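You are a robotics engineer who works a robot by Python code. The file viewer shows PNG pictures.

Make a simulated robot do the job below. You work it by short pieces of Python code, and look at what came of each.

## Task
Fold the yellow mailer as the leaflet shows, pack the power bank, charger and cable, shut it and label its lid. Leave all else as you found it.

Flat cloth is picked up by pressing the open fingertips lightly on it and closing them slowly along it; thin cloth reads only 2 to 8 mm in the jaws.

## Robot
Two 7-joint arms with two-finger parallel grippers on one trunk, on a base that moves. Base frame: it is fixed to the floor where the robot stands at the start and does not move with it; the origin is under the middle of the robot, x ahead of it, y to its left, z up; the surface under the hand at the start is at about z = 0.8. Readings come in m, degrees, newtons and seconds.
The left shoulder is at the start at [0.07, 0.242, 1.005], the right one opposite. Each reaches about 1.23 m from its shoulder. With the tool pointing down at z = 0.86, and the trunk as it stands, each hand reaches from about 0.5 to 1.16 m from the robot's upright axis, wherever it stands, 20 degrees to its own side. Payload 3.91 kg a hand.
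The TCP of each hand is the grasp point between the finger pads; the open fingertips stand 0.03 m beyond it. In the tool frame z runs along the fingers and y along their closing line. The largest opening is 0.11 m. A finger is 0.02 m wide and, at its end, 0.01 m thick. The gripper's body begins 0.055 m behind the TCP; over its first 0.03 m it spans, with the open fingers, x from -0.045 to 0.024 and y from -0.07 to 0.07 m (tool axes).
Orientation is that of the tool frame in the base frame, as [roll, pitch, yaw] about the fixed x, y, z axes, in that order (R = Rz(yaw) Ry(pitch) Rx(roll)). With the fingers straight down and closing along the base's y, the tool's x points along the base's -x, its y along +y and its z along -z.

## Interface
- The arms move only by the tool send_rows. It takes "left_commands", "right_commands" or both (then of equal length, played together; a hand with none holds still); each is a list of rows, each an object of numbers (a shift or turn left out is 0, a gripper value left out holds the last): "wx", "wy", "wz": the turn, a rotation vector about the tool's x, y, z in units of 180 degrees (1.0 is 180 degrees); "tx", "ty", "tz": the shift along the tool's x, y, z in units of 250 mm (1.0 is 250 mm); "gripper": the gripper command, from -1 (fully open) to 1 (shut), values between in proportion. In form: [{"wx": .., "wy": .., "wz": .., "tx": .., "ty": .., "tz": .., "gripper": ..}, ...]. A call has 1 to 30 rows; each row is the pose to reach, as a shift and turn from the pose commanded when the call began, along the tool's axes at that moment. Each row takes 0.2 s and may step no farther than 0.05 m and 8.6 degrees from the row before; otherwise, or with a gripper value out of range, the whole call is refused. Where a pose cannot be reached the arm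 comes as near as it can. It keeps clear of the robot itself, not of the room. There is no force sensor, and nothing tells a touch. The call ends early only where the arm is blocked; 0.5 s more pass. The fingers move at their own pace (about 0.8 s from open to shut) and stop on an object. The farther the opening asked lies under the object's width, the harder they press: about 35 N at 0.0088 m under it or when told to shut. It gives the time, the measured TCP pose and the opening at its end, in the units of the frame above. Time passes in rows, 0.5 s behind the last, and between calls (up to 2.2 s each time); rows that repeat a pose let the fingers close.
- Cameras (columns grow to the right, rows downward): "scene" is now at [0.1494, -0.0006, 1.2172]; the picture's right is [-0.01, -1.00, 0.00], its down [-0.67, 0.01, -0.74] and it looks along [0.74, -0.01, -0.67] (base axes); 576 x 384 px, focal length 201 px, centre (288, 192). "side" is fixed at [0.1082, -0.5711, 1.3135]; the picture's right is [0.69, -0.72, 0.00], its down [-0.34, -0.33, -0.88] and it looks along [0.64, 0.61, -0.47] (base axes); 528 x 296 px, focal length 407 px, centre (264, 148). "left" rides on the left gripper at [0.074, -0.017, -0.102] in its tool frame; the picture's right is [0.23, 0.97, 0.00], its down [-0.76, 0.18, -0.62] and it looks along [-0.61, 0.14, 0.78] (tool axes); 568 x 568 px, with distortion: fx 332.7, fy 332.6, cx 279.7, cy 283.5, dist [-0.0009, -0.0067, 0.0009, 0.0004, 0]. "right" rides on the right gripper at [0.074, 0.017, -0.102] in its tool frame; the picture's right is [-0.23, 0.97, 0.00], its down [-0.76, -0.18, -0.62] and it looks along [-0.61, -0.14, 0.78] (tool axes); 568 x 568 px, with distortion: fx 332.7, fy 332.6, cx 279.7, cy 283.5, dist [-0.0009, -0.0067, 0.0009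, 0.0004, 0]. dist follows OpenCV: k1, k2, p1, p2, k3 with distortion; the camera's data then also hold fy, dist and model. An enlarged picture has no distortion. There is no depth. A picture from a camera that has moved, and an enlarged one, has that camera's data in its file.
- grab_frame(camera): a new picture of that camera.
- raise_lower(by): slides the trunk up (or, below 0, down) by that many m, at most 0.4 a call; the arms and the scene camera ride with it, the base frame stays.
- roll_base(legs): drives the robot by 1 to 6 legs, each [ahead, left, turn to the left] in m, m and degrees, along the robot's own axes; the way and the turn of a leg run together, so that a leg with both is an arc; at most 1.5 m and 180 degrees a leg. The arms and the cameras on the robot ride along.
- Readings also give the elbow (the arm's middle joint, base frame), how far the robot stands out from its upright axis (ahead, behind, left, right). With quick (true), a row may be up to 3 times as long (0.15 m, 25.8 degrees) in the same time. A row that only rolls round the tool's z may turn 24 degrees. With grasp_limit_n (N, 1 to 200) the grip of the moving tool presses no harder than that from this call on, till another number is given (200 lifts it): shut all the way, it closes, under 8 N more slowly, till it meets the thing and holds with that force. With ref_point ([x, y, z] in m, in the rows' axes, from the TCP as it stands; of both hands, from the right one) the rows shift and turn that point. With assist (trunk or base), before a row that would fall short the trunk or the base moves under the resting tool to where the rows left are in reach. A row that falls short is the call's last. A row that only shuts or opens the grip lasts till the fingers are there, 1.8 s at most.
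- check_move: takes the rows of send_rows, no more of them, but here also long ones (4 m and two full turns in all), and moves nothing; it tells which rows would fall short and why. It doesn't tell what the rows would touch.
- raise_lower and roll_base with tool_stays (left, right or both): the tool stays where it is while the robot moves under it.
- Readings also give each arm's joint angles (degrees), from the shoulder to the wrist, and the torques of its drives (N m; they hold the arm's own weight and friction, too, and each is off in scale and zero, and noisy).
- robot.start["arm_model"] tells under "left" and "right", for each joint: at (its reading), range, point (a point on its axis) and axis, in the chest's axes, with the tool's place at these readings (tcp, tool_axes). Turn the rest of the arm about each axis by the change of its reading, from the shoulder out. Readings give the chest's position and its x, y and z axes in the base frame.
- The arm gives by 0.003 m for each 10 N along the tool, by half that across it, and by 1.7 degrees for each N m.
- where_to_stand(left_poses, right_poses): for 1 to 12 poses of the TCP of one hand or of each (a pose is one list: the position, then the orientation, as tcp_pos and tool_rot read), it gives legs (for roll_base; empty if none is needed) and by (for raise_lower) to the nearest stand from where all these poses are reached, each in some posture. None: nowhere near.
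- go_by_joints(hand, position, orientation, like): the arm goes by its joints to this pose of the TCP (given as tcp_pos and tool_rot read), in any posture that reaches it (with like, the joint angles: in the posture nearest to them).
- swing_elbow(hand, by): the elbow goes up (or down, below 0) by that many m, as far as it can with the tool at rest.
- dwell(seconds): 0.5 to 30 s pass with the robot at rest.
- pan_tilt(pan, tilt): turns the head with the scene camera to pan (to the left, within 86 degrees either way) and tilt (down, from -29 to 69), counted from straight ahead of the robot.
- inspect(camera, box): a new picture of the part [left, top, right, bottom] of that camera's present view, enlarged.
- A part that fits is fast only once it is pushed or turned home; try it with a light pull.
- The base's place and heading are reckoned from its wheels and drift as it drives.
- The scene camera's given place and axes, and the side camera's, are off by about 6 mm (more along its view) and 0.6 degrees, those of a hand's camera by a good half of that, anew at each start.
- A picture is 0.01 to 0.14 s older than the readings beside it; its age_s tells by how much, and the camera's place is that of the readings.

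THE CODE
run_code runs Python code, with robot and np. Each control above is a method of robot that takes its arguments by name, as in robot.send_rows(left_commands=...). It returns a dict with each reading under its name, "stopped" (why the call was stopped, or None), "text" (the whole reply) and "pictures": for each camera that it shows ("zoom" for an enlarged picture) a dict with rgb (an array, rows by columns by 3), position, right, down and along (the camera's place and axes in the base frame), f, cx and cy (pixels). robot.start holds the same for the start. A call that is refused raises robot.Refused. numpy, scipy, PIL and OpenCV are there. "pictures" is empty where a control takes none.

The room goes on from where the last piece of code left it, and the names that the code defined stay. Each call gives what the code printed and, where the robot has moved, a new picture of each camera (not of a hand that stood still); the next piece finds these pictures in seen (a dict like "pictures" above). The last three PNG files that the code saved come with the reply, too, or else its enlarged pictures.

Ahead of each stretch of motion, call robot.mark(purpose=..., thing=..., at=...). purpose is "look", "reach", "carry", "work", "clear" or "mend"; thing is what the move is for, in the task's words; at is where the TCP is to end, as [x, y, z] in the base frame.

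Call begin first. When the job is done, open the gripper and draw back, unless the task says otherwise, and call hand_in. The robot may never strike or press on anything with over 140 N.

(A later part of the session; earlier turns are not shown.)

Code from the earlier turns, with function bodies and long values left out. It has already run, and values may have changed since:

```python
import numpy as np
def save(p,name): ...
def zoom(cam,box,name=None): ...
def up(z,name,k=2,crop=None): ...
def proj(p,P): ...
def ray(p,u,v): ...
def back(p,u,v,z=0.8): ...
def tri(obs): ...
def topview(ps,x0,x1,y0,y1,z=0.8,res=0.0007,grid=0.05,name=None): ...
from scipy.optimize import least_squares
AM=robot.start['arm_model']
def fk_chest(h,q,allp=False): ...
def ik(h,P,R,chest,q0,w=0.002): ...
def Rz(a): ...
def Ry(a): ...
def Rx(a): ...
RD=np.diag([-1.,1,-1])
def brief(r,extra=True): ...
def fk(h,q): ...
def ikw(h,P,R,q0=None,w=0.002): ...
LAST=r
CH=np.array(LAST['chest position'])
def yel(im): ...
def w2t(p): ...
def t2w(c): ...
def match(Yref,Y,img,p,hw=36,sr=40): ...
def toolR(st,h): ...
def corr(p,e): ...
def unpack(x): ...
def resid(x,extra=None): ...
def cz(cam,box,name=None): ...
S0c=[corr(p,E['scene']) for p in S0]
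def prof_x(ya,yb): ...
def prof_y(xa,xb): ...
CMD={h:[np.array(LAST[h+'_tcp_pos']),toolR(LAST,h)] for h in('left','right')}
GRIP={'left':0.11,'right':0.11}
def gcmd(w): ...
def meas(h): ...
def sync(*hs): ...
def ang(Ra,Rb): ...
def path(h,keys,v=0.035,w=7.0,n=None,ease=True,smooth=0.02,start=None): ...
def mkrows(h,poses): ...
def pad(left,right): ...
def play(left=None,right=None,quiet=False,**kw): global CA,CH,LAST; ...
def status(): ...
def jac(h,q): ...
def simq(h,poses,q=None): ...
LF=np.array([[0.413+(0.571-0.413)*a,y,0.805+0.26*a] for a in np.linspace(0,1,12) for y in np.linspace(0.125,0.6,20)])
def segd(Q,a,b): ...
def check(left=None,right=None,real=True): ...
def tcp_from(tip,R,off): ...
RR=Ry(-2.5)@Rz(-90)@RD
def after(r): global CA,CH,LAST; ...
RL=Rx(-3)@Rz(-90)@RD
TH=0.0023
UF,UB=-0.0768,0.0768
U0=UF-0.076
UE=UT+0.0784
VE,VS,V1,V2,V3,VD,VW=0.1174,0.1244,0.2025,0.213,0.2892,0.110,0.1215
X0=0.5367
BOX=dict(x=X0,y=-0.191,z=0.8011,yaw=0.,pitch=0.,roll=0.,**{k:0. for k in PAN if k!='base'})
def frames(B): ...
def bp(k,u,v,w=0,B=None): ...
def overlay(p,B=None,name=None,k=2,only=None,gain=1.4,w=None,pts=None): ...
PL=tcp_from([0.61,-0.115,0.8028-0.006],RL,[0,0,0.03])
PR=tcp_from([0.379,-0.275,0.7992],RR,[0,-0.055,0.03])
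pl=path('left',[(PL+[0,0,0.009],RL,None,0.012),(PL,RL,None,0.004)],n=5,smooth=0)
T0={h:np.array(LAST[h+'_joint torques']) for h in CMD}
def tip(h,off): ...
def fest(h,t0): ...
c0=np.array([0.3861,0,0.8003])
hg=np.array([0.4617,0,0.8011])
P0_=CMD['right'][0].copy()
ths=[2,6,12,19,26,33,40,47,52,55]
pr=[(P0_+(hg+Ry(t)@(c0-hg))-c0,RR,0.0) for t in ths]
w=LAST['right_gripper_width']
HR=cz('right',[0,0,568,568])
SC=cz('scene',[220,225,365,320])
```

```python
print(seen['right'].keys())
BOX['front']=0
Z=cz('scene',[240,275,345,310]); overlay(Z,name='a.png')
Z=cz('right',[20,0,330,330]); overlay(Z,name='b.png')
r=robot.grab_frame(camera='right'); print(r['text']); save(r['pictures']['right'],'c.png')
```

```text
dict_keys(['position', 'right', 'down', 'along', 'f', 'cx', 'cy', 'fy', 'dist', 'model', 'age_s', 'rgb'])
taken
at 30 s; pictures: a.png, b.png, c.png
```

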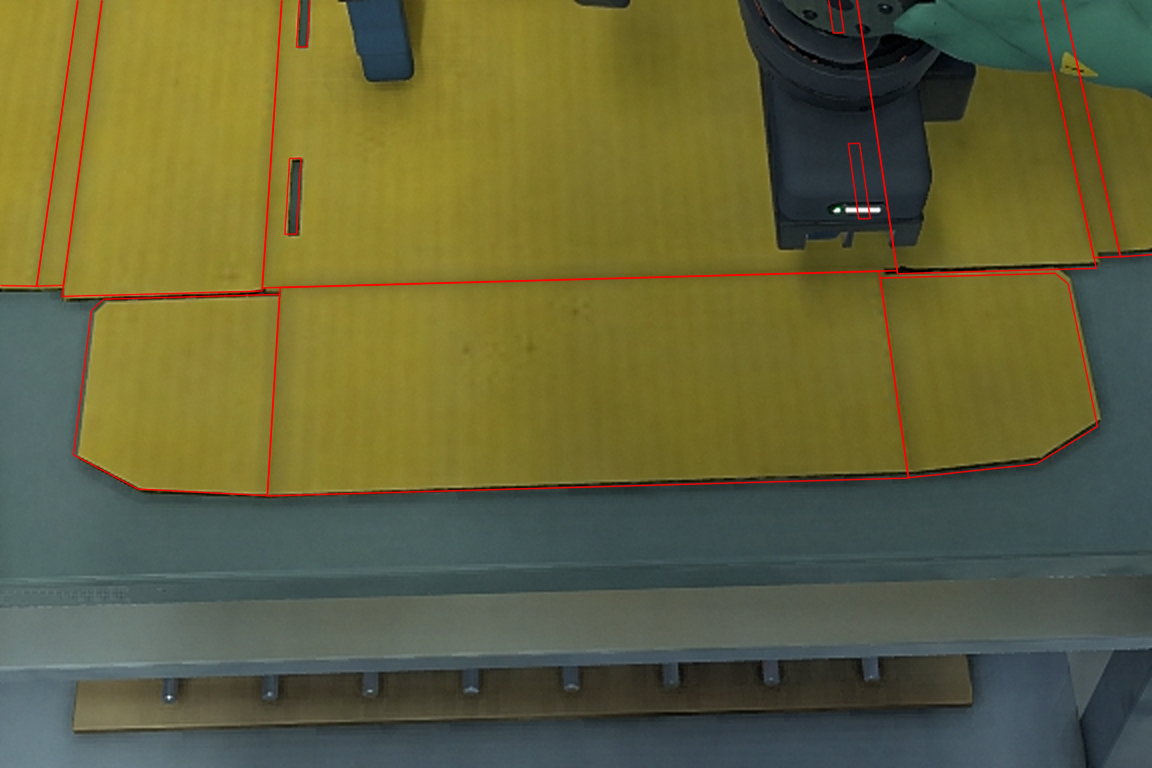

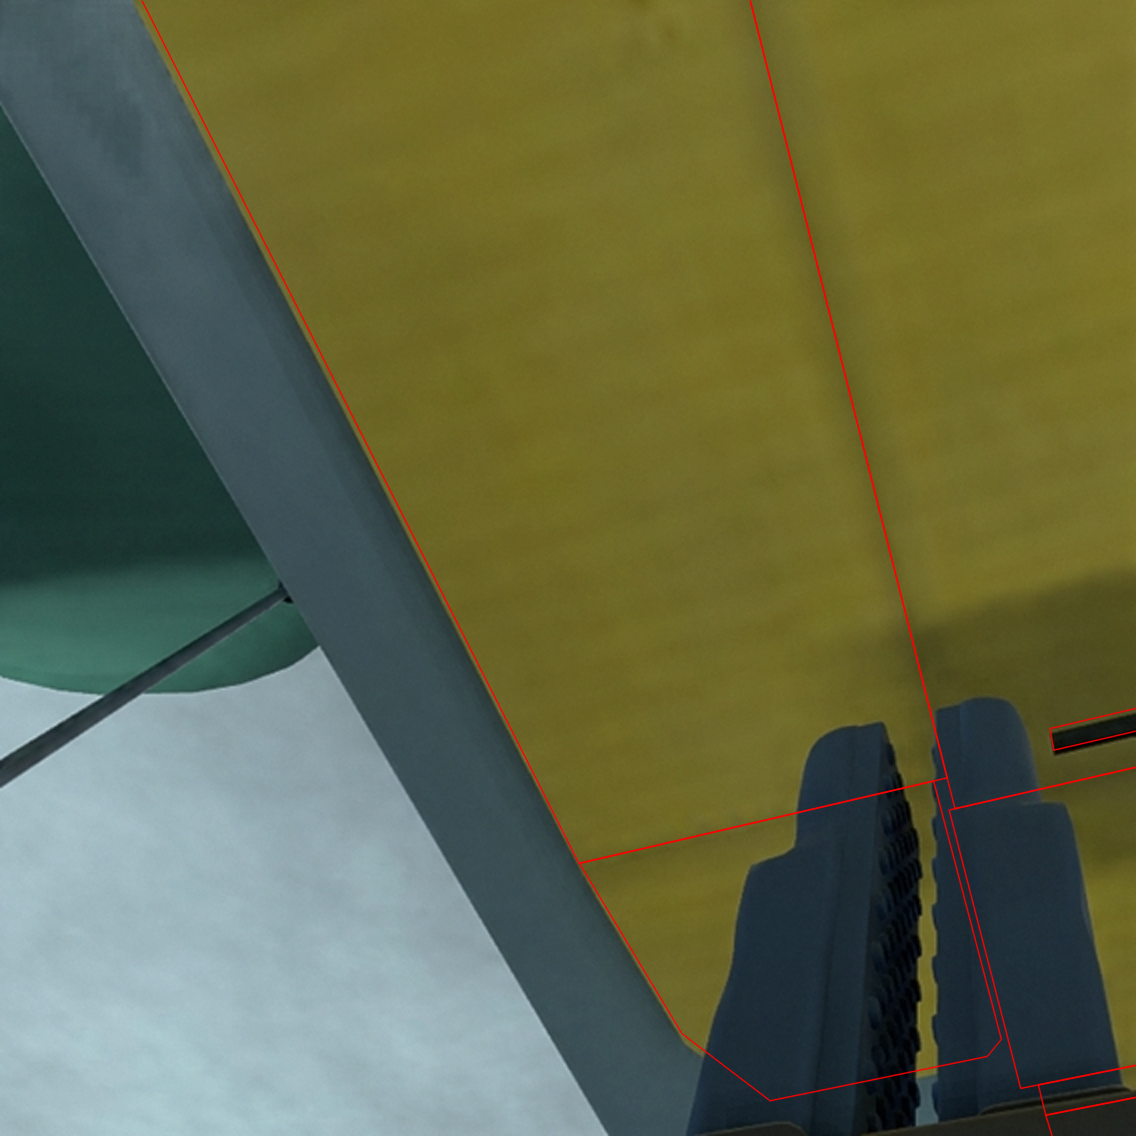

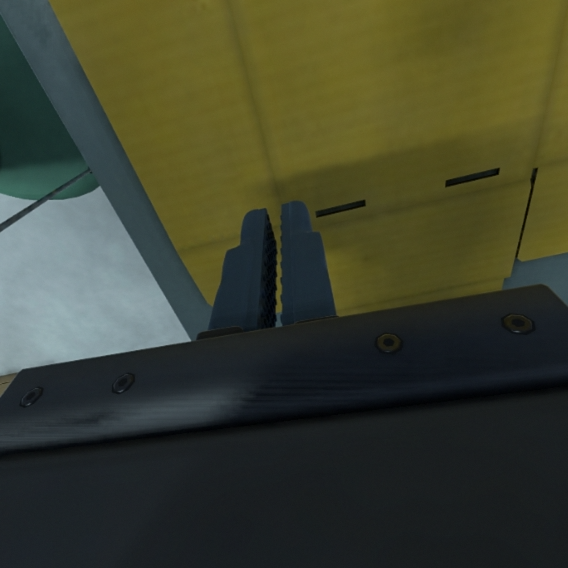

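```python
topview(S0c,0.32,0.42,-0.52,-0.2,z=0.80,res=0.0003,grid=0.01,name='a.png')
topview(S0c,0.60,0.90,-0.56,-0.40,z=0.80,res=0.0004,grid=0.02,name='b.png')
def Rlean(b): return Ry(-b)@Rz(-90)@RD
sh=np.array([-0.056,-0.150,0])
BN=dict(BOX); BN['x']+=sh[0]; BN['y']+=sh[1]
hgx=BN['x']+UF
def fpose(al,b,r=0.064,y=-0.37,w=0.06):
    R=Rlean(b); return (tcp_from([hgx-r*np.cos(np.radians(al)),y,0.8011+r*np.sin(np.radians(al))],R,[0,-w/2,0.03]),R,w)
pre=(tcp_from([hgx-0.076-0.022,-0.37,0.795],Rlean(45),[0,-.03,.03]),Rlean(45),0.06)
pr=path('right',[([0.36,-0.38,0.90],Rlean(25),0.06),pre],v=0.025)
arc=[fpose(a,b) for a,b in zip(np.linspace(-15,110,10),np.linspace(45,25,10))]
check(right=pr+arc)
print(pre[0])
```

```text
right 21 rows; q end [  71.   49. -122.  126. -159.   66.   13.] max err 0.3628 leaflet clr 0.341 elbow [ 0.3388 -0.8044  1.321 ]
right hand would fall short: row 7, 8, 9, 10, 11, 12, 13, 14, 15, 16, 17, 18, 19 (row 7: joint 5 at its end (1 is at the shoulder); short by 0.016 m and 3.0 degrees; another posture of the arm reaches the last pose; with assist the robot looks for a place from which the rows are in reach)
[ 0.3074 -0.37    0.8374]
at 30 s; pictures: scene, right, side, a.png, b.png
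```

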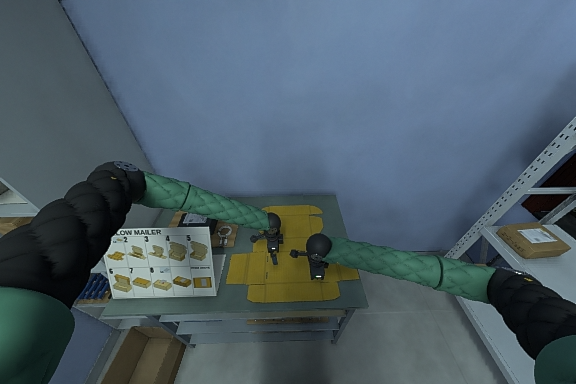

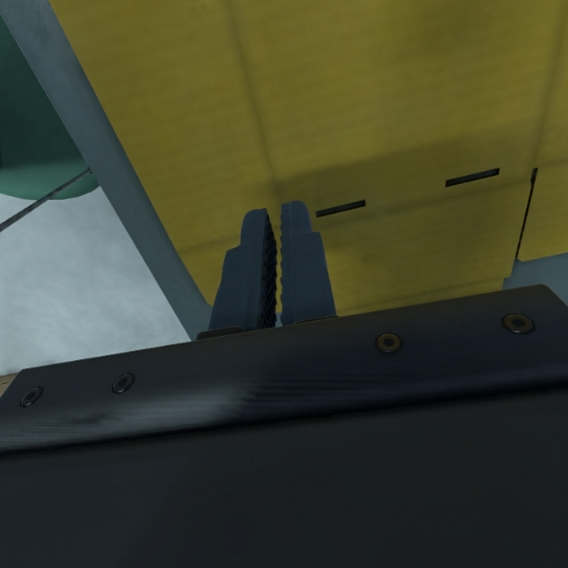

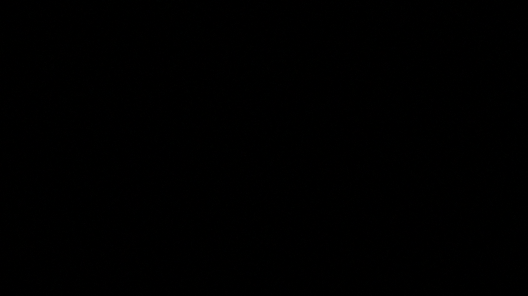

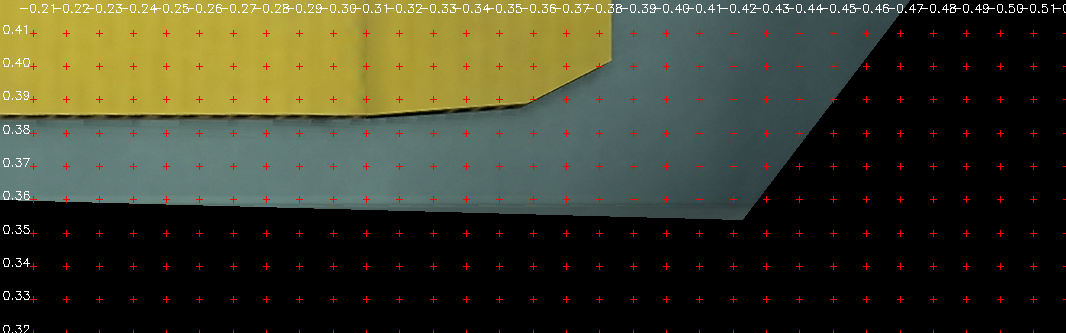

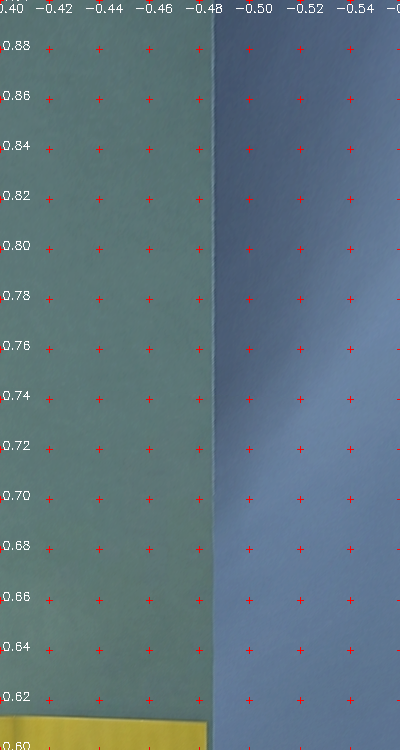

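```python
def simswing(h,by,q=None):
    q=np.array(LAST[h+'_joint angles'] if q is None else q,float); P,R,pts=fk(h,q); z0=pts[3][2]; rg=np.array(AM[h]['range'])
    for it in range(300):
        p,r,J=jac(h,q); n=np.linalg.svd(J)[2][-1]; z=fk(h,q)[2][3][2]
        dz=fk(h,q+n*0.1)[2][3][2]-z
        if abs(z-z0-by)<0.004 or abs(dz)<2e-5: break
        qn=q+n*np.sign(dz)*np.sign(z0+by-z)*1.0
        if ((qn<rg[:,0])|(qn>rg[:,1])).any(): break
        q=simq(h,[(P,R,0)],qn)[0][0]
    return q
def summ(h,poses,q=None,tag=''):
    qs=simq(h,poses,q); Q=np.array([a for a,e in qs]); rg=np.array(AM[h]['range'])
    mg=np.minimum(Q-rg[:,0],rg[:,1]-Q).min(0); dm=9
    for q_,e in qs:
        p,R,pts=fk(h,q_); dm=min(dm,segd(LF,pts[3],pts[5])-0.055,segd(LF,pts[5],p-R[:,2]*0.07)-0.07)
    print(tag,h,len(poses),'end',np.round(Q[-1]),'margin',np.round(mg),'err',round(max(e for a,e in qs),3),'elb',np.round(pts[3],2),'leaf',round(dm,3),'maxstep',np.round(np.abs(np.diff(Q,axis=0)).max(),0) if len(Q)>1 else 0)
    return Q[-1]
def Rzy(zdir,xdir):
    z=np.array(zdir,float); z/=np.linalg.norm(z); x=np.array(xdir,float); x=x-z*(x@z); x/=np.linalg.norm(x); return np.array([x,np.cross(z,x),z]).T
for by in (0.15,0.25,0.32):
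    q=simswing('right',by); print(by,np.round(q),fk('right',q)[2][3])
    q=summ('right',pr+arc,q,'front')
    # dust flap pinch
    hb=np.array([BN['x']+UB,0,0.8011]); g0=np.array([hb[0]+0.078+0.09,-0.525,0.8011])
    for yaw in (0,-25):
        for cam in (1,-1):
            Rg=Rz(yaw)@Rzy([0,1,0],[cam,0,0])
            a=path('right',[([0.5,-0.55,0.98],None,None),(g0+[0,-0.05,0],Rg,0.04),(g0,Rg,0.04)],start=arc[-1])
            b=[(hb+Ry(-t)@(g0-hb),Ry(-t)@Rg,0) for t in np.arange(7,112,7)]
            summ('right',a+b,q,'  dust %d %d'%(yaw,cam))
```

```text
0.15 [  67.   40. -109.  117. -127.   69.   -3.] [ 0.3882 -0.7351  1.2823]
front right 21 end [  66.   51. -116.  126. -159.   67.    9.] margin [102.  64.  30.  13.   0.  42. 161.] err 0.377 elb [ 0.32 -0.81  1.3 ] leaf 0.341 maxstep 7.0
  dust 0 1 right 44 end [  33.   65.  -71.   91.   -9.   66. -142.] margin [90. 50. 29. 16.  5. 15. 30.] err 0.0 elb [ 0.14 -0.89  1.25] leaf 0.445 maxstep 11.0
  dust 0 -1 right 40 end [  71.   62. -124.   91. -164.  -67. -161.] margin [93. 50. 23. 17.  0. 16. 11.] err 0.0 elb [ 0.25 -0.88  1.35] leaf 0.445 maxstep 15.0
  dust -25 1 right 45 end [  23.   55.  -58.   80.   -3.   89. -141.] margin [89. 64. 29. 17.  5. 26. 31.] err 0.0 elb [ 0.14 -0.84  1.16] leaf 0.445 maxstep 12.0
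  dust -25 -1 right 37 end [  50.   58. -101.   80. -164.  -91. -158.] margin [93. 64. 29. 17.  0. 24. 14.] err 0.0 elb [ 0.23 -0.85  1.25] leaf 0.445 maxstep 25.0
0.25 [  83.   33. -129.  117. -123.   56.    7.] [ 0.4537 -0.6839  1.382 ]
front right 21 end [  80.   45. -133.  126. -159.   63.   21.] margin [ 88.  56.  12.  13.   1.  42. 148.] err 0.364 elb [ 0.38 -0.78  1.37] leaf 0.341 maxstep 8.0
  dust 0 1 right 44 end [  44.   66.  -87.   91.   -2.   65. -147.] margin [69. 50.  1. 16.  5. 15. 25.] err 0.0 elb [ 0.17 -0.89  1.28] leaf 0.445 maxstep 17.0
  dust 0 -1 right 40 end [  71.   62. -124.   91. -164.  -67. -162.] margin [74. 50.  5. 17.  0. 16. 10.] err 0.0 elb [ 0.25 -0.88  1.35] leaf 0.445 maxstep 15.0
  dust -25 1 right 45 end [  31.   57.  -71.   80.    3.   89. -147.] margin [70. 64.  1. 17.  5. 26. 25.] err 0.0 elb [ 0.17 -0.85  1.19] leaf 0.445 maxstep 19.0
  dust -25 -1 right 37 end [  50.   58. -101.   80. -164.  -91. -158.] margin [74. 64.  6. 17.  0. 24. 14.] err 0.0 elb [ 0.23 -0.85  1.25] leaf 0.445 maxstep 25.0
0.32 [  92.   25. -141.  117. -121.   46.   16.] [ 0.4918 -0.6202  1.4523]
front right 21 end [  52.   54. -100.  126. -160.   71.   -1.] margin [ 79.  48.   1.  13.   2.  44. 137.] err 0.498 elb [ 0.26 -0.83  1.24] leaf 0.341 maxstep 48.0
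  dust 0 1 right 44 end [  20.   62.  -53.   91.  -18.   67. -134.] margin [86. 50. 47. 16.  5. 15. 38.] err 0.0 elb [ 0.11 -0.88  1.21] leaf 0.445 maxstep 9.0
  dust 0 -1 right 40 end [  71.   62. -124.   91. -164.  -67. -161.] margin [97. 49. 21. 17.  0. 15. 11.] err 0.0 elb [ 0.25 -0.88  1.35] leaf 0.445 maxstep 15.0
  dust -25 1 right 45 end [  14.   50.  -42.   80.  -12.   90. -133.] margin [80. 63. 47. 17.  5. 25. 39.] err 0.0 elb [ 0.11 -0.81  1.11] leaf 0.445 maxstep 10.0
  dust -25 -1 right 37 end [  50.   58. -101.   80. -164.  -91. -158.] margin [102.  64.  46.  17.   0.  24.  14.] err 0.0 elb [ 0.23 -0.85  1.25] leaf 0.445 maxstep 17.0
at 30 s; pictures: none, as the robot has not moved
```

```python
CH0=CH.copy()
def stance_test(d,by):
    global CH
    CH=CH0+np.array(d)
    st=(CMD['right'][0]+np.array(d),CMD['right'][1],0.0)
    q=simswing('right',by)
    pr=path('right',[([0.36,-0.38,0.90],Rlean(25),0.06),pre],v=0.025,start=st)
    q=summ('right',pr+arc,q,'%s %.2f front'%(d,by))
    hb=np.array([BN['x']+UB,0,0.8011]); g0=np.array([hb[0]+0.078+0.09,-0.525,0.8011])
    for yaw,cam in ((0,1),(0,-1)):
        Rg=Rz(yaw)@Rzy([0,1,0],[cam,0,0])
        a=path('right',[([0.5,-0.55,0.98],None,None),(g0+[0,-0.05,0],Rg,0.04),(g0,Rg,0.04)],start=arc[-1])
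        b=[(hb+Ry(-t)@(g0-hb),Ry(-t)@Rg,0) for t in np.arange(7,112,7)]
        summ('right',a+b,q,'     dust %d %d'%(yaw,cam))
    CH=CH0.copy()
for d in ([-0.056,-0.15,0],[-0.1,-0.15,-0.15],[-0.1,0,-0.15],[-0.1,-0.08,-0.22],[-0.16,-0.08,-0.25],[0,0,-0.2]):
    stance_test(d,0.15)
```

```text
[-0.056, -0.15, 0] 0.15 front right 19 end [  87.   20. -138.  117. -147.   61.   34.] margin [ 83.  32.   7.  20.   0.  23. 121.] err 0.092 elb [ 0.45 -0.73  1.41] leaf 0.385 maxstep 26.0
     dust 0 1 right 44 end [  39.   54.  -75.   91.  -11.   54. -137.] margin [68. 35.  0.  6. 17. 20. 35.] err 0.002 elb [ 0.16 -0.98  1.2 ] leaf 0.445 maxstep 19.0
     dust 0 -1 right 40 end [  65.   53. -113.   91. -163.  -55. -158.] margin [70. 35.  1.  7.  0. 21. 14.] err 0.002 elb [ 0.25 -0.97  1.3 ] leaf 0.445 maxstep 21.0
[-0.1, -0.15, -0.15] 0.15 front right 22 end [ 107.   18. -140.  123. -132.   54.   33.] margin [ 63.  35.   2.  10.   0.  25. 116.] err 0.0 elb [ 0.4  -0.71  1.44] leaf 0.432 maxstep 25.0
     dust 0 1 right 44 end [  52.   58.  -78.   99.   -8.   50. -128.] margin [52. 43.  0. 19. 32. 37. 44.] err 0.0 elb [ 0.14 -1.01  1.12] leaf 0.445 maxstep 12.0
     dust 0 -1 right 40 end [  78.   57. -114.   99. -164.  -51. -147.] margin [53. 43.  1. 19.  0. 37. 25.] err 0.0 elb [ 0.2  -1.    1.23] leaf 0.445 maxstep 10.0
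[-0.1, 0, -0.15] 0.15 front right 23 end [  80.   53. -110.  127. -139.   69.   -2.] margin [ 90.  63.  34.   5.   2.  34. 162.] err 0.163 elb [ 0.24 -0.83  1.24] leaf 0.34 maxstep 10.0
     dust 0 1 right 44 end [  42.   65.  -65.   92.  -12.   65. -125.] margin [81. 54. 37. 17. 26. 20. 47.] err 0.0 elb [ 0.08 -0.89  1.13] leaf 0.445 maxstep 8.0
     dust 0 -1 right 40 end [  11.   76.   69.  144.  -84.   15. -104.] margin [77. 48. 32.  0. 26. 27.  0.] err 2.449 elb [-0.08 -0.95  1.22] leaf 0.445 maxstep 92.0
[-0.1, -0.08, -0.22] 0.15 front right 24 end [  84.   45. -105.  129. -132.   77.    2.] margin [ 86.  63.  34.   1.   2.  20. 154.] err 0.087 elb [ 0.29 -0.85  1.19] leaf 0.415 maxstep 11.0
     dust 0 1 right 44 end [  40.   62.  -56.  101.  -18.   57. -114.] margin [79. 60. 42. 15. 33. 35. 58.] err 0.0 elb [ 0.09 -0.96  1.04] leaf 0.445 maxstep 7.0
     dust 0 -1 right 40 end [ -66.  147.   29.   32.   48.  101. -172.] margin [ 0.  0. 38. 15. 33. 11.  0.] err 2.135 elb [ 0.33 -0.77  1.4 ] leaf 0.445 maxstep 141.0
[-0.16, -0.08, -0.25] 0.15 front right 26 end [ 110.   34. -132.  123. -121.   57.   10.] margin [ 59.  56.  11.   5.   2.  28. 136.] err 0.0 elb [ 0.27 -0.78  1.35] leaf 0.425 maxstep 26.0
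     dust 0 1 right 44 end [  63.   61.  -81.   94.   -5.   58. -121.] margin [49. 53.  9. 21. 43. 29. 51.] err 0.0 elb [ 0.09 -0.95  1.09] leaf 0.445 maxstep 9.0
     dust 0 -1 right 40 end [  48.   -1.   36.  143.  -59.  110. -169.] margin [49. 22.  4.  1. 43.  5.  1.] err 0.644 elb [ 0.25 -0.51  0.87] leaf 0.445 maxstep 59.0
[0, 0, -0.2] 0.15 front right 25 end [  87.   56. -117.  141. -140.   75.    6.] margin [ 83.  63.  27.   0.   3.  22. 148.] err 0.163 elb [ 0.32 -0.84  1.23] leaf 0.335 maxstep 11.0
     dust 0 1 right 44 end [  53.   77.  -81.  108.   -2.   60. -133.] margin [71. 70. 30.  3. 24. 37. 39.] err 0.0 elb [ 0.12 -0.93  1.17] leaf 0.445 maxstep 8.0
     dust 0 -1 right 40 end [  38.   12.   20.  144.  -86.  114. -172.] margin [72. 33. 23.  0. 24.  1.  0.] err 0.746 elb [ 0.34 -0.54  0.87] leaf 0.445 maxstep 39.0
at 30 s; pictures: none, as the robot has not moved
```

```python
GRIP['right']=0.0
RV=Rz(-90)@RD
sh=np.array([-0.052,-0.150,0]); BN=dict(BOX); BN['x']+=sh[0]; BN['y']+=sh[1]; hgx=BN['x']+UF
A=np.array([0.625,-0.285,0.8323])
def fpose(al,b,r=0.064,y=-0.28,w=0.06):
    R=Rlean(b); return (tcp_from([hgx-r*np.cos(np.radians(al)),y,0.8011+r*np.sin(np.radians(al))],R,[0,-w/2,0.03]),R,w)
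pre=(tcp_from([hgx-0.076-0.015,-0.28,0.815],Rlean(40),[0,-.03,.03]),Rlean(40),0.06)
pr1=path('right',[([0.56,-0.29,0.89],RV,0.08),(A+[0,0,0.012],RV,0.11),(A+[0,0,-0.003],RV,0.11,0.006)],n=9,smooth=0.008)
pr2=path('right',[(A+[0,0,-0.003]+sh,RV,0.11)],start=pr1[-1],n=10)
pl=path('left',[([0.60,-0.10,0.875],None,None,0.02),([0.44,-0.10,0.90],Rlean(12),0.08),([0.33,-0.22,0.885],Rlean(32),0.06),pre],n=19,smooth=0.012)
arc=[fpose(a,b) for a,b in zip(np.linspace(-15,110,10),np.linspace(40,25,10))]
summ('left',pl+arc); summ('right',pr1+pr2)
check(pl,pr1+pr2)
for i,(a,b) in enumerate(zip(pl,pr1+pr2)): print(i,a[0],b[0])
```

```text
left 29 end [  73.   12. -121.  112.   36.  -77.   29.] margin [ 87.  28.  16.  20.  88.  19. 128.] err 0.0 elb [0.5  0.15 1.29] leaf 0.063 maxstep 6.0
 right 19 end [  40.   47.  -73.   99. -126.   75.  -39.] margin [106.  55.  71.  30.  30.  29. 133.] err 0.0 elb [ 0.25 -0.79  1.17] leaf 0.333 maxstep 5.0
left 19 rows; q end [  64.    5. -130.  116.   16.  -96.   44.] max err 0.0002 leaflet clr 0.058 elbow [0.469  0.0884 1.2091]
right 19 rows; q end [  40.   47.  -73.   99. -126.   75.  -39.] max err 0.0001 leaflet clr 0.333 elbow [ 0.2529 -0.7885  1.1718]
every row is in reach
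0 [ 0.6086 -0.1116  0.8334] [ 0.4796 -0.2774  0.8931]
1 [ 0.6056 -0.1082  0.8458] [ 0.5084 -0.2815  0.8908]
2 [ 0.5997 -0.1045  0.8593] [ 0.5413 -0.2851  0.8852]
3 [ 0.5883 -0.1019  0.8704] [ 0.5716 -0.2868  0.8749]
4 [ 0.5692 -0.1005  0.8781] [ 0.5971 -0.2866  0.8612]
5 [ 0.5447 -0.1001  0.8834] [ 0.6178 -0.2855  0.8464]
6 [ 0.5181 -0.1     0.8878] [ 0.6227 -0.2852  0.8382]
7 [ 0.4913 -0.1006  0.8918] [ 0.6248 -0.285   0.8321]
8 [ 0.4654 -0.1033  0.8951] [ 0.625  -0.285   0.8293]
9 [ 0.4417 -0.1109  0.8968] [ 0.6223 -0.2928  0.8293]
10 [ 0.4205 -0.1246  0.8965] [ 0.6171 -0.3077  0.8293]
11 [ 0.4013 -0.1427  0.8946] [ 0.6111 -0.3251  0.8293]
12 [ 0.3828 -0.1625  0.8922] [ 0.605  -0.3426  0.8293]
13 [ 0.3648 -0.1827  0.8894] [ 0.599  -0.36    0.8293]
14 [ 0.3485 -0.2034  0.8857] [ 0.593  -0.3774  0.8293]
15 [ 0.336  -0.2252  0.8797] [ 0.5869 -0.3949  0.8293]
16 [ 0.3279 -0.2484  0.8712] [ 0.5809 -0.4123  0.8293]
17 [ 0.3237 -0.2689  0.8623] [ 0.5757 -0.4272  0.8293]
18 [ 0.3221 -0.28    0.8573] [ 0.573  -0.435   0.8293]
at 30 s; pictures: scene, side
```

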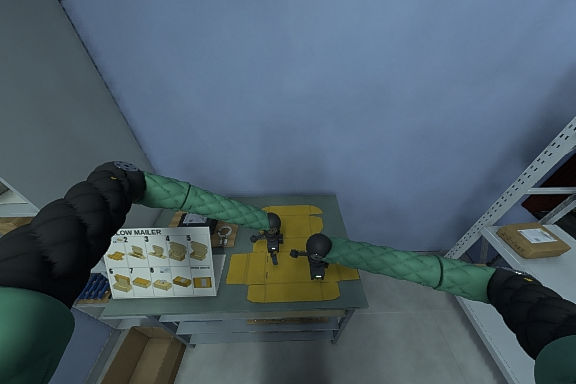

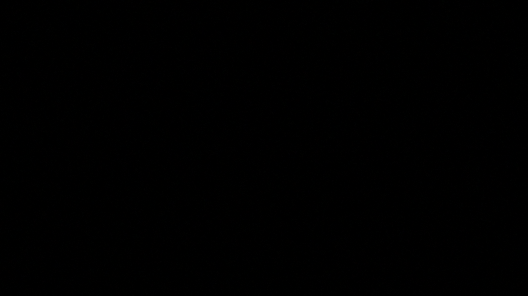

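```python
robot.mark(purpose='carry',thing='yellow mailer',at=[float(a) for a in pr2[-1][0]])
r=play(pl,pr1+pr2,grasp_limit_n=200)
BOX.update(BN)
SC=cz('scene',[240,205,405,315]); overlay(SC,name='a.png');
HL=cz('left',[0,0,568,568]); overlay(HL,name='b.png');
```

```text
left P [ 0.3207 -0.281   0.8573] err mm [-1.4 -1.   0. ] rot err [-0.1  0.1 -0.2] w 0.06 q [61.7, 6.9, -127.8, 116.4, 12.6, -97.4, 40.3] elb [0.4542, 0.1064, 1.1867]
right P [ 0.5734 -0.4332  0.8337] err mm [0.4 1.8 4.4] rot err [ 0.5 -0.1 -0.2] w 0.1097 q [40.8, 48.0, -73.4, 100.4, -125.7, 74.7, -37.5] elb [0.2495, -0.789, 1.1753]
t 34.5 chest [-0.0708, -0.1721, 1.4625]
at 35 s; pictures: scene, right, left, side, a.png, b.png
```

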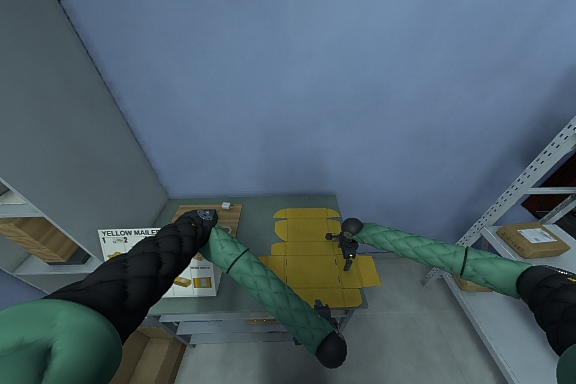

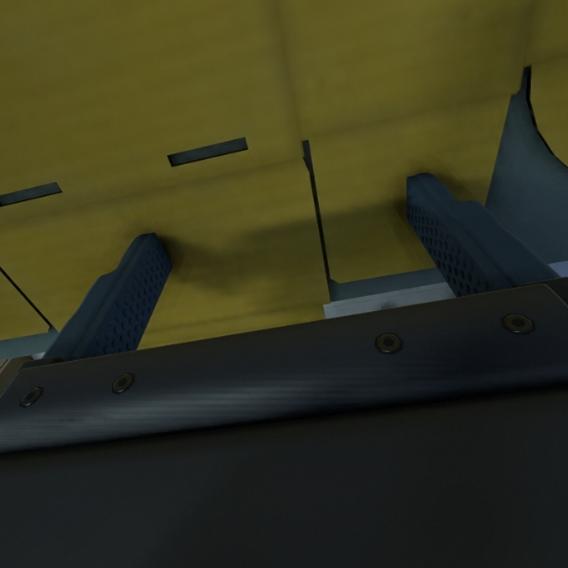

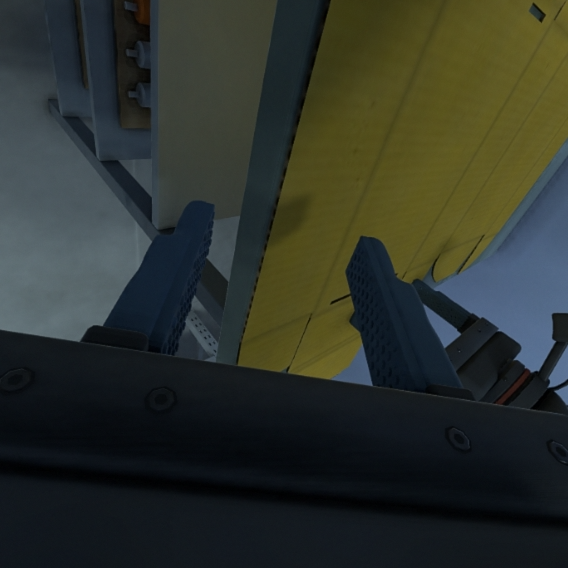

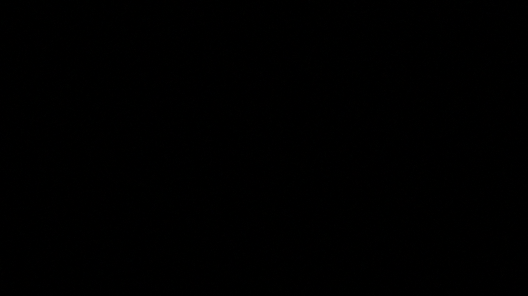

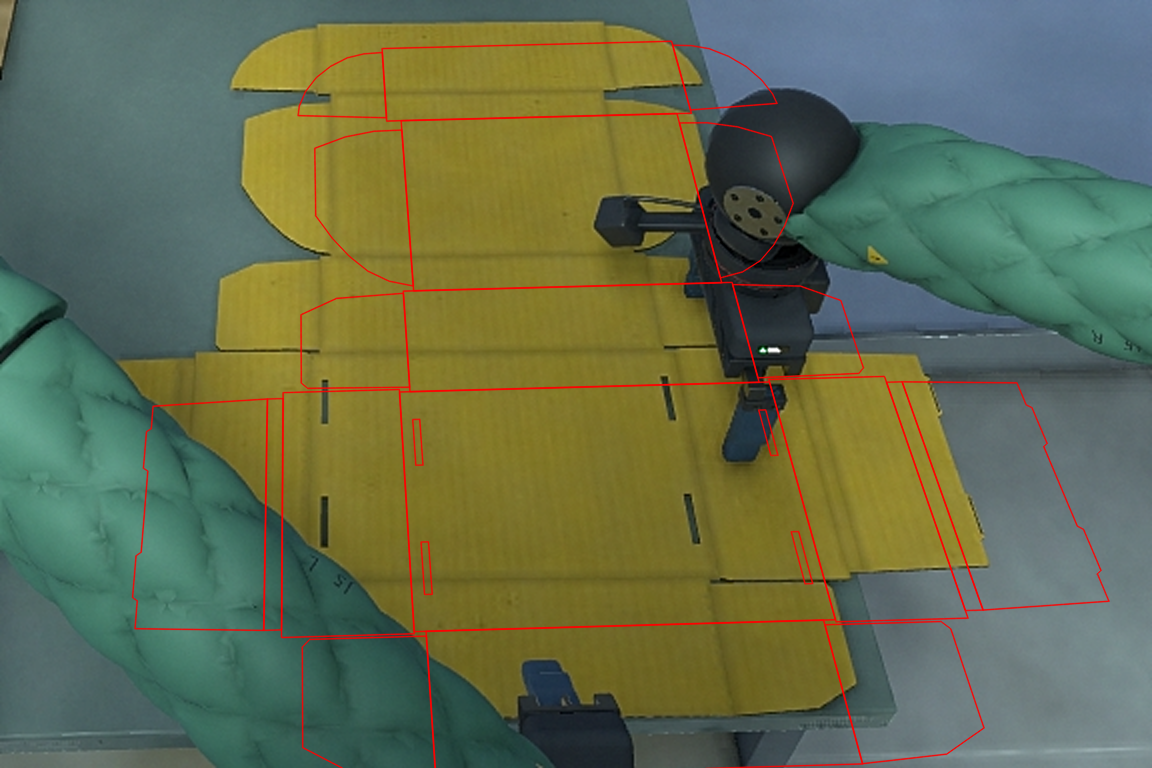

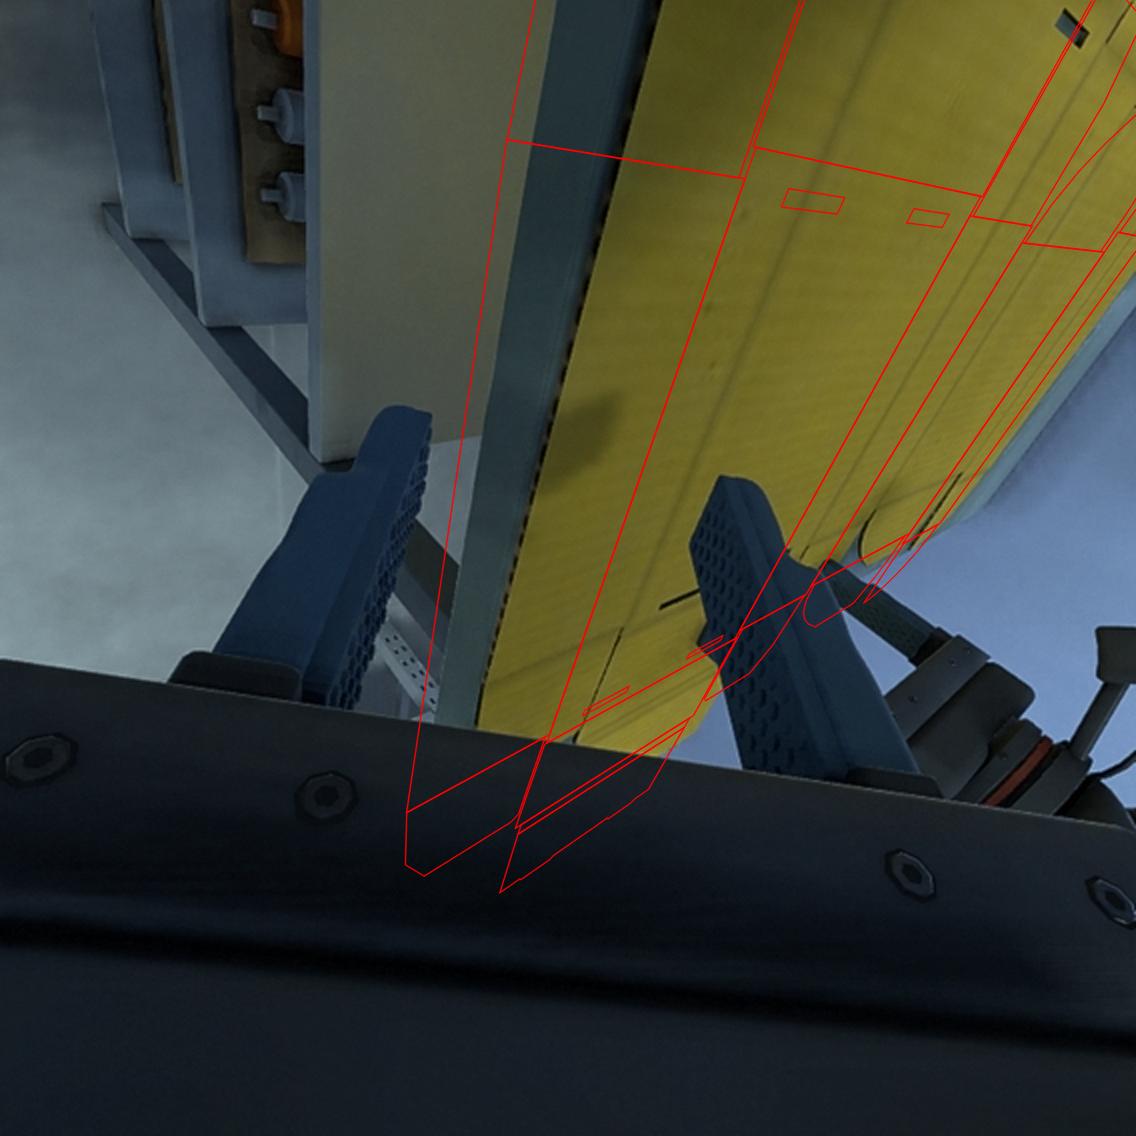

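```python
def fit(obs,keys,B=None,k=2,upd=True,prior=None):
    "obs: (pic,panel,(u,v[,w]),(px,py)) with pixels of the k-times enlarged picture"
    B=dict(B or BOX); x0=np.array([B[q] for q in keys],float)
    sc=np.array([0.001 if q in 'xyz' else 0.5 for q in keys])
    def f(x):
        for q,a in zip(keys,x): B[q]=a
        F=frames(B); out=[]
        for p,pan,uv,px in obs:
            R,t=F[pan]; w=uv[2] if len(uv)>2 else np.sign((p['position']-t)@R[:,2])*TH/2
            P=R@np.array([uv[0],uv[1],w])+t
            out+=list((proj(p,P)-np.array(px)/k)/p['f']*((P-p['position'])@p['along'])*1000)
        return np.r_[out,(x-x0)/sc*0.003]
    s=least_squares(f,x0,x_scale=sc); res=f(s.x)[:2*len(obs)].reshape(-1,2)
    sd=np.sqrt(np.diag(np.linalg.inv(s.jac.T@s.jac)))*0.5
    print({q:(round(float(B[q]),4),round(float(e),4)) for q,e in zip(keys,sd)},'res mm',np.round(np.linalg.norm(res,axis=1),1))
    if upd: BOX.update(B)
    return B
SF,SB,SV=0.49675-X0,0.57775-X0,0.1145
fit([(SC,'tuck',(UE,VW),(318,25)),(SC,'tuck',(UE,-VW),(603,22)),(SC,'innR',(.466-X0,-V3),(988,566)),(SC,'base',(SB,SV),(325,401)),(SC,'base',(SF,SV),(325,522)),(SC,'base',(SB,-SV),(669,398)),(SC,'base',(SF,-SV),(692,519))],['x','y','yaw'])
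overlay(SC,name='a.png'); overlay(HL,name='b.png');
```

```text
{'x': (0.5141, 0.0002), 'y': (-0.28, 0.0002), 'yaw': (-1.1141, 0.048)} res mm [0.7 0.8 1.4 0.6 0.5 0.6 0.3]
at 35 s; pictures: a.png, b.png
```

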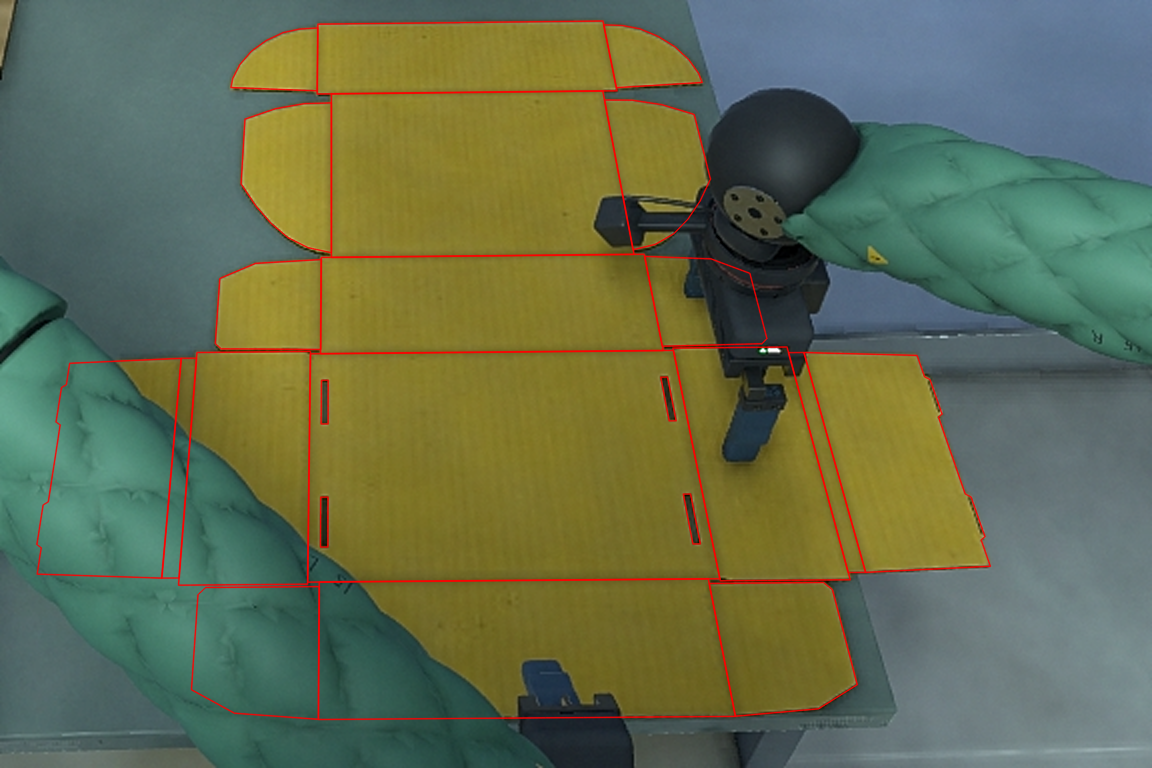

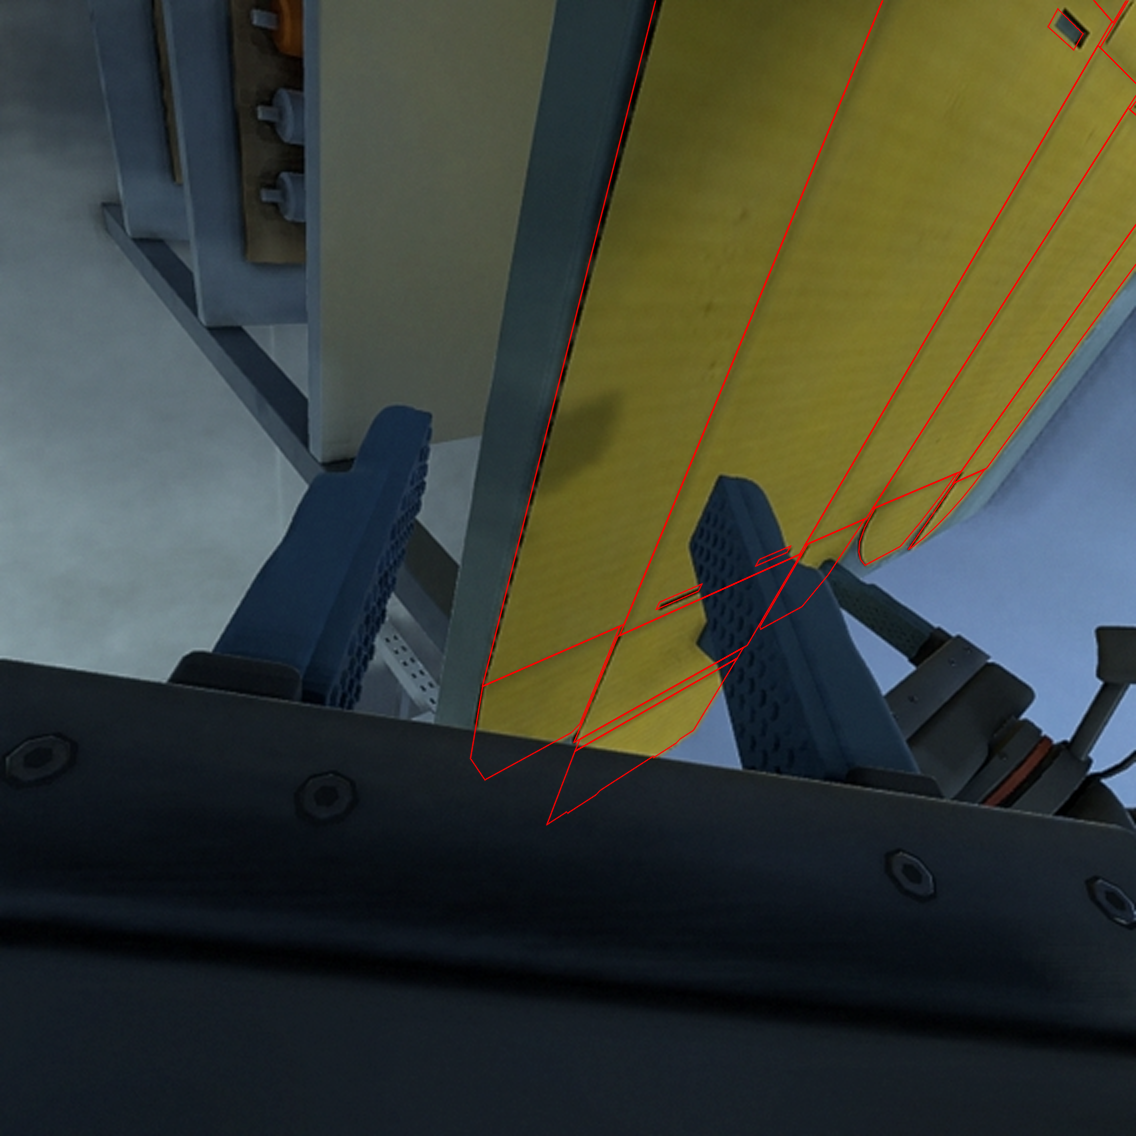

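```python
A=np.array([0.628,-0.30,0.8323])
pr1=path('right',[(CMD['right'][0]+[0.004,0.01,0.022],RV,0.11,0.02),(A+[0,-0.005,0.018],RV,0.11),(A+[0,0,-0.003],RV,0.11,0.009)],n=8,smooth=0.006)
pr2=path('right',[(A+[-0.055,-0.088,-0.003],RV,0.11)],start=pr1[-1],n=7)
robot.mark(purpose='mend',thing='yellow mailer',at=[float(a) for a in pr2[-1][0]])
r=play(right=pr1+pr2)
SC=cz('scene',[240,205,405,315]); overlay(SC,name='a.png');
```

```text
left P [ 0.3208 -0.2812  0.8572] err mm [-1.3 -1.2 -0.1] rot err [ 0.   0.1 -0.2] w 0.06 q [61.7, 6.9, -127.8, 116.4, 12.7, -97.4, 40.3] elb [0.4542, 0.1064, 1.1867]
right P [ 0.5738 -0.3877  0.8337] err mm [0.8 0.3 4.4] rot err [ 0.5 -0.1 -0.2] w 0.109 q [41.5, 44.4, -74.3, 100.4, -127.1, 76.6, -34.3] elb [0.2689, -0.7643, 1.1624]
t 37.9 chest [-0.0711, -0.1739, 1.4631]
at 38 s; pictures: scene, right, side, a.png
```

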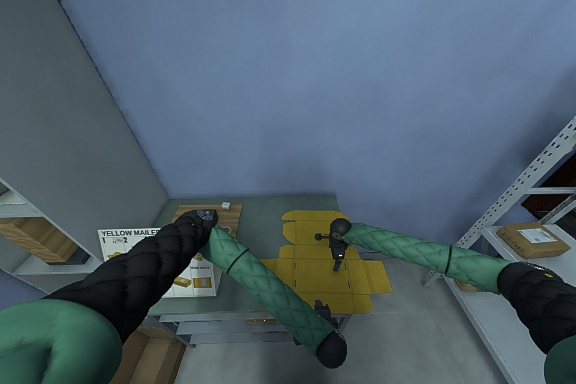

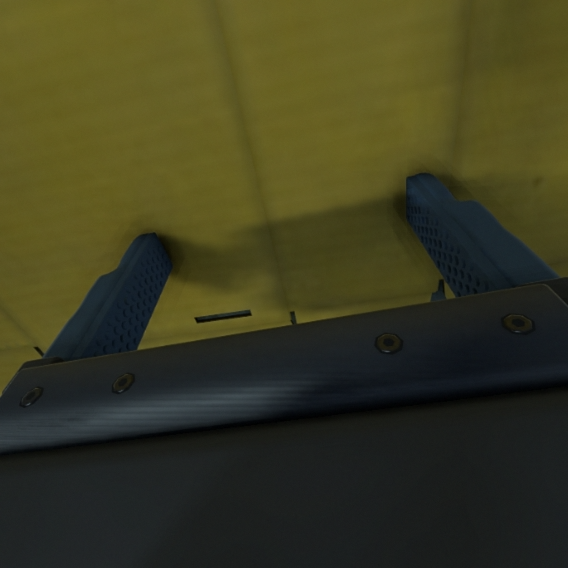

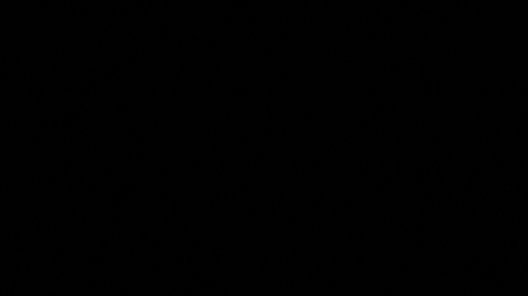

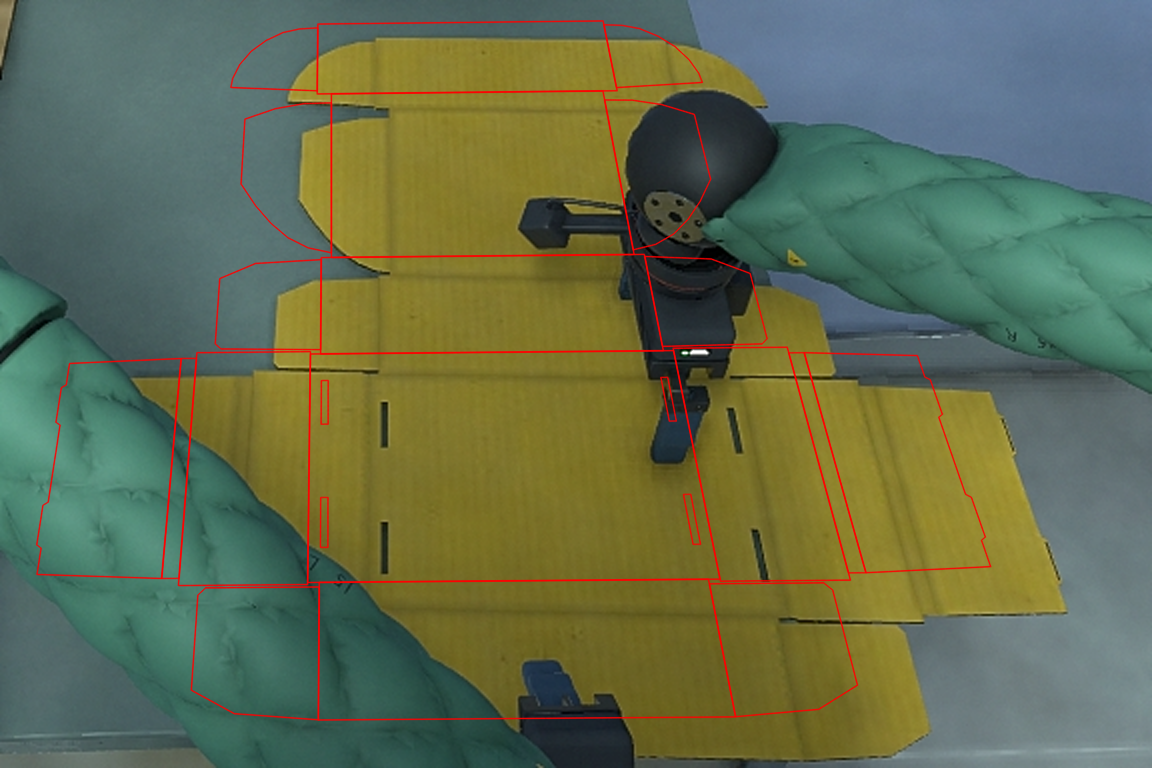

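```python
fit([(SC,'tuck',(UE,VW),(376,39)),(SC,'tuck',(UE,-VW),(666,41)),(SC,'innR',(.466-X0,-V3),(1065,612)),(SC,'base',(SB,SV),(384,424)),(SC,'base',(SF,SV),(385,547)),(SC,'base',(SB,-SV),(735,430)),(SC,'base',(SF,-SV),(760,554))],['x','y','yaw'])
print('front edge',bp('front',U0,0.05),'dust tip',bp('dustR',0.79-X0,-.179),bp('base',0,-VS))
HL=cz('left',[0,0,568,568]); overlay(HL,name='b.png',pts=[[0.358,y,0.8] for y in np.arange(-0.4,-0.15,0.02)]);
```

```text
{'x': (0.4941, 0.0002), 'y': (-0.3176, 0.0002), 'yaw': (-2.7162, 0.0478)} res mm [1.6 1.1 1.8 0.1 0.5 0.3 0.6]
front edge [ 0.3438 -0.2604  0.8011] dust tip [ 0.7386 -0.5084  0.8011] [ 0.4882 -0.4419  0.8011]
at 38 s; pictures: b.png
```

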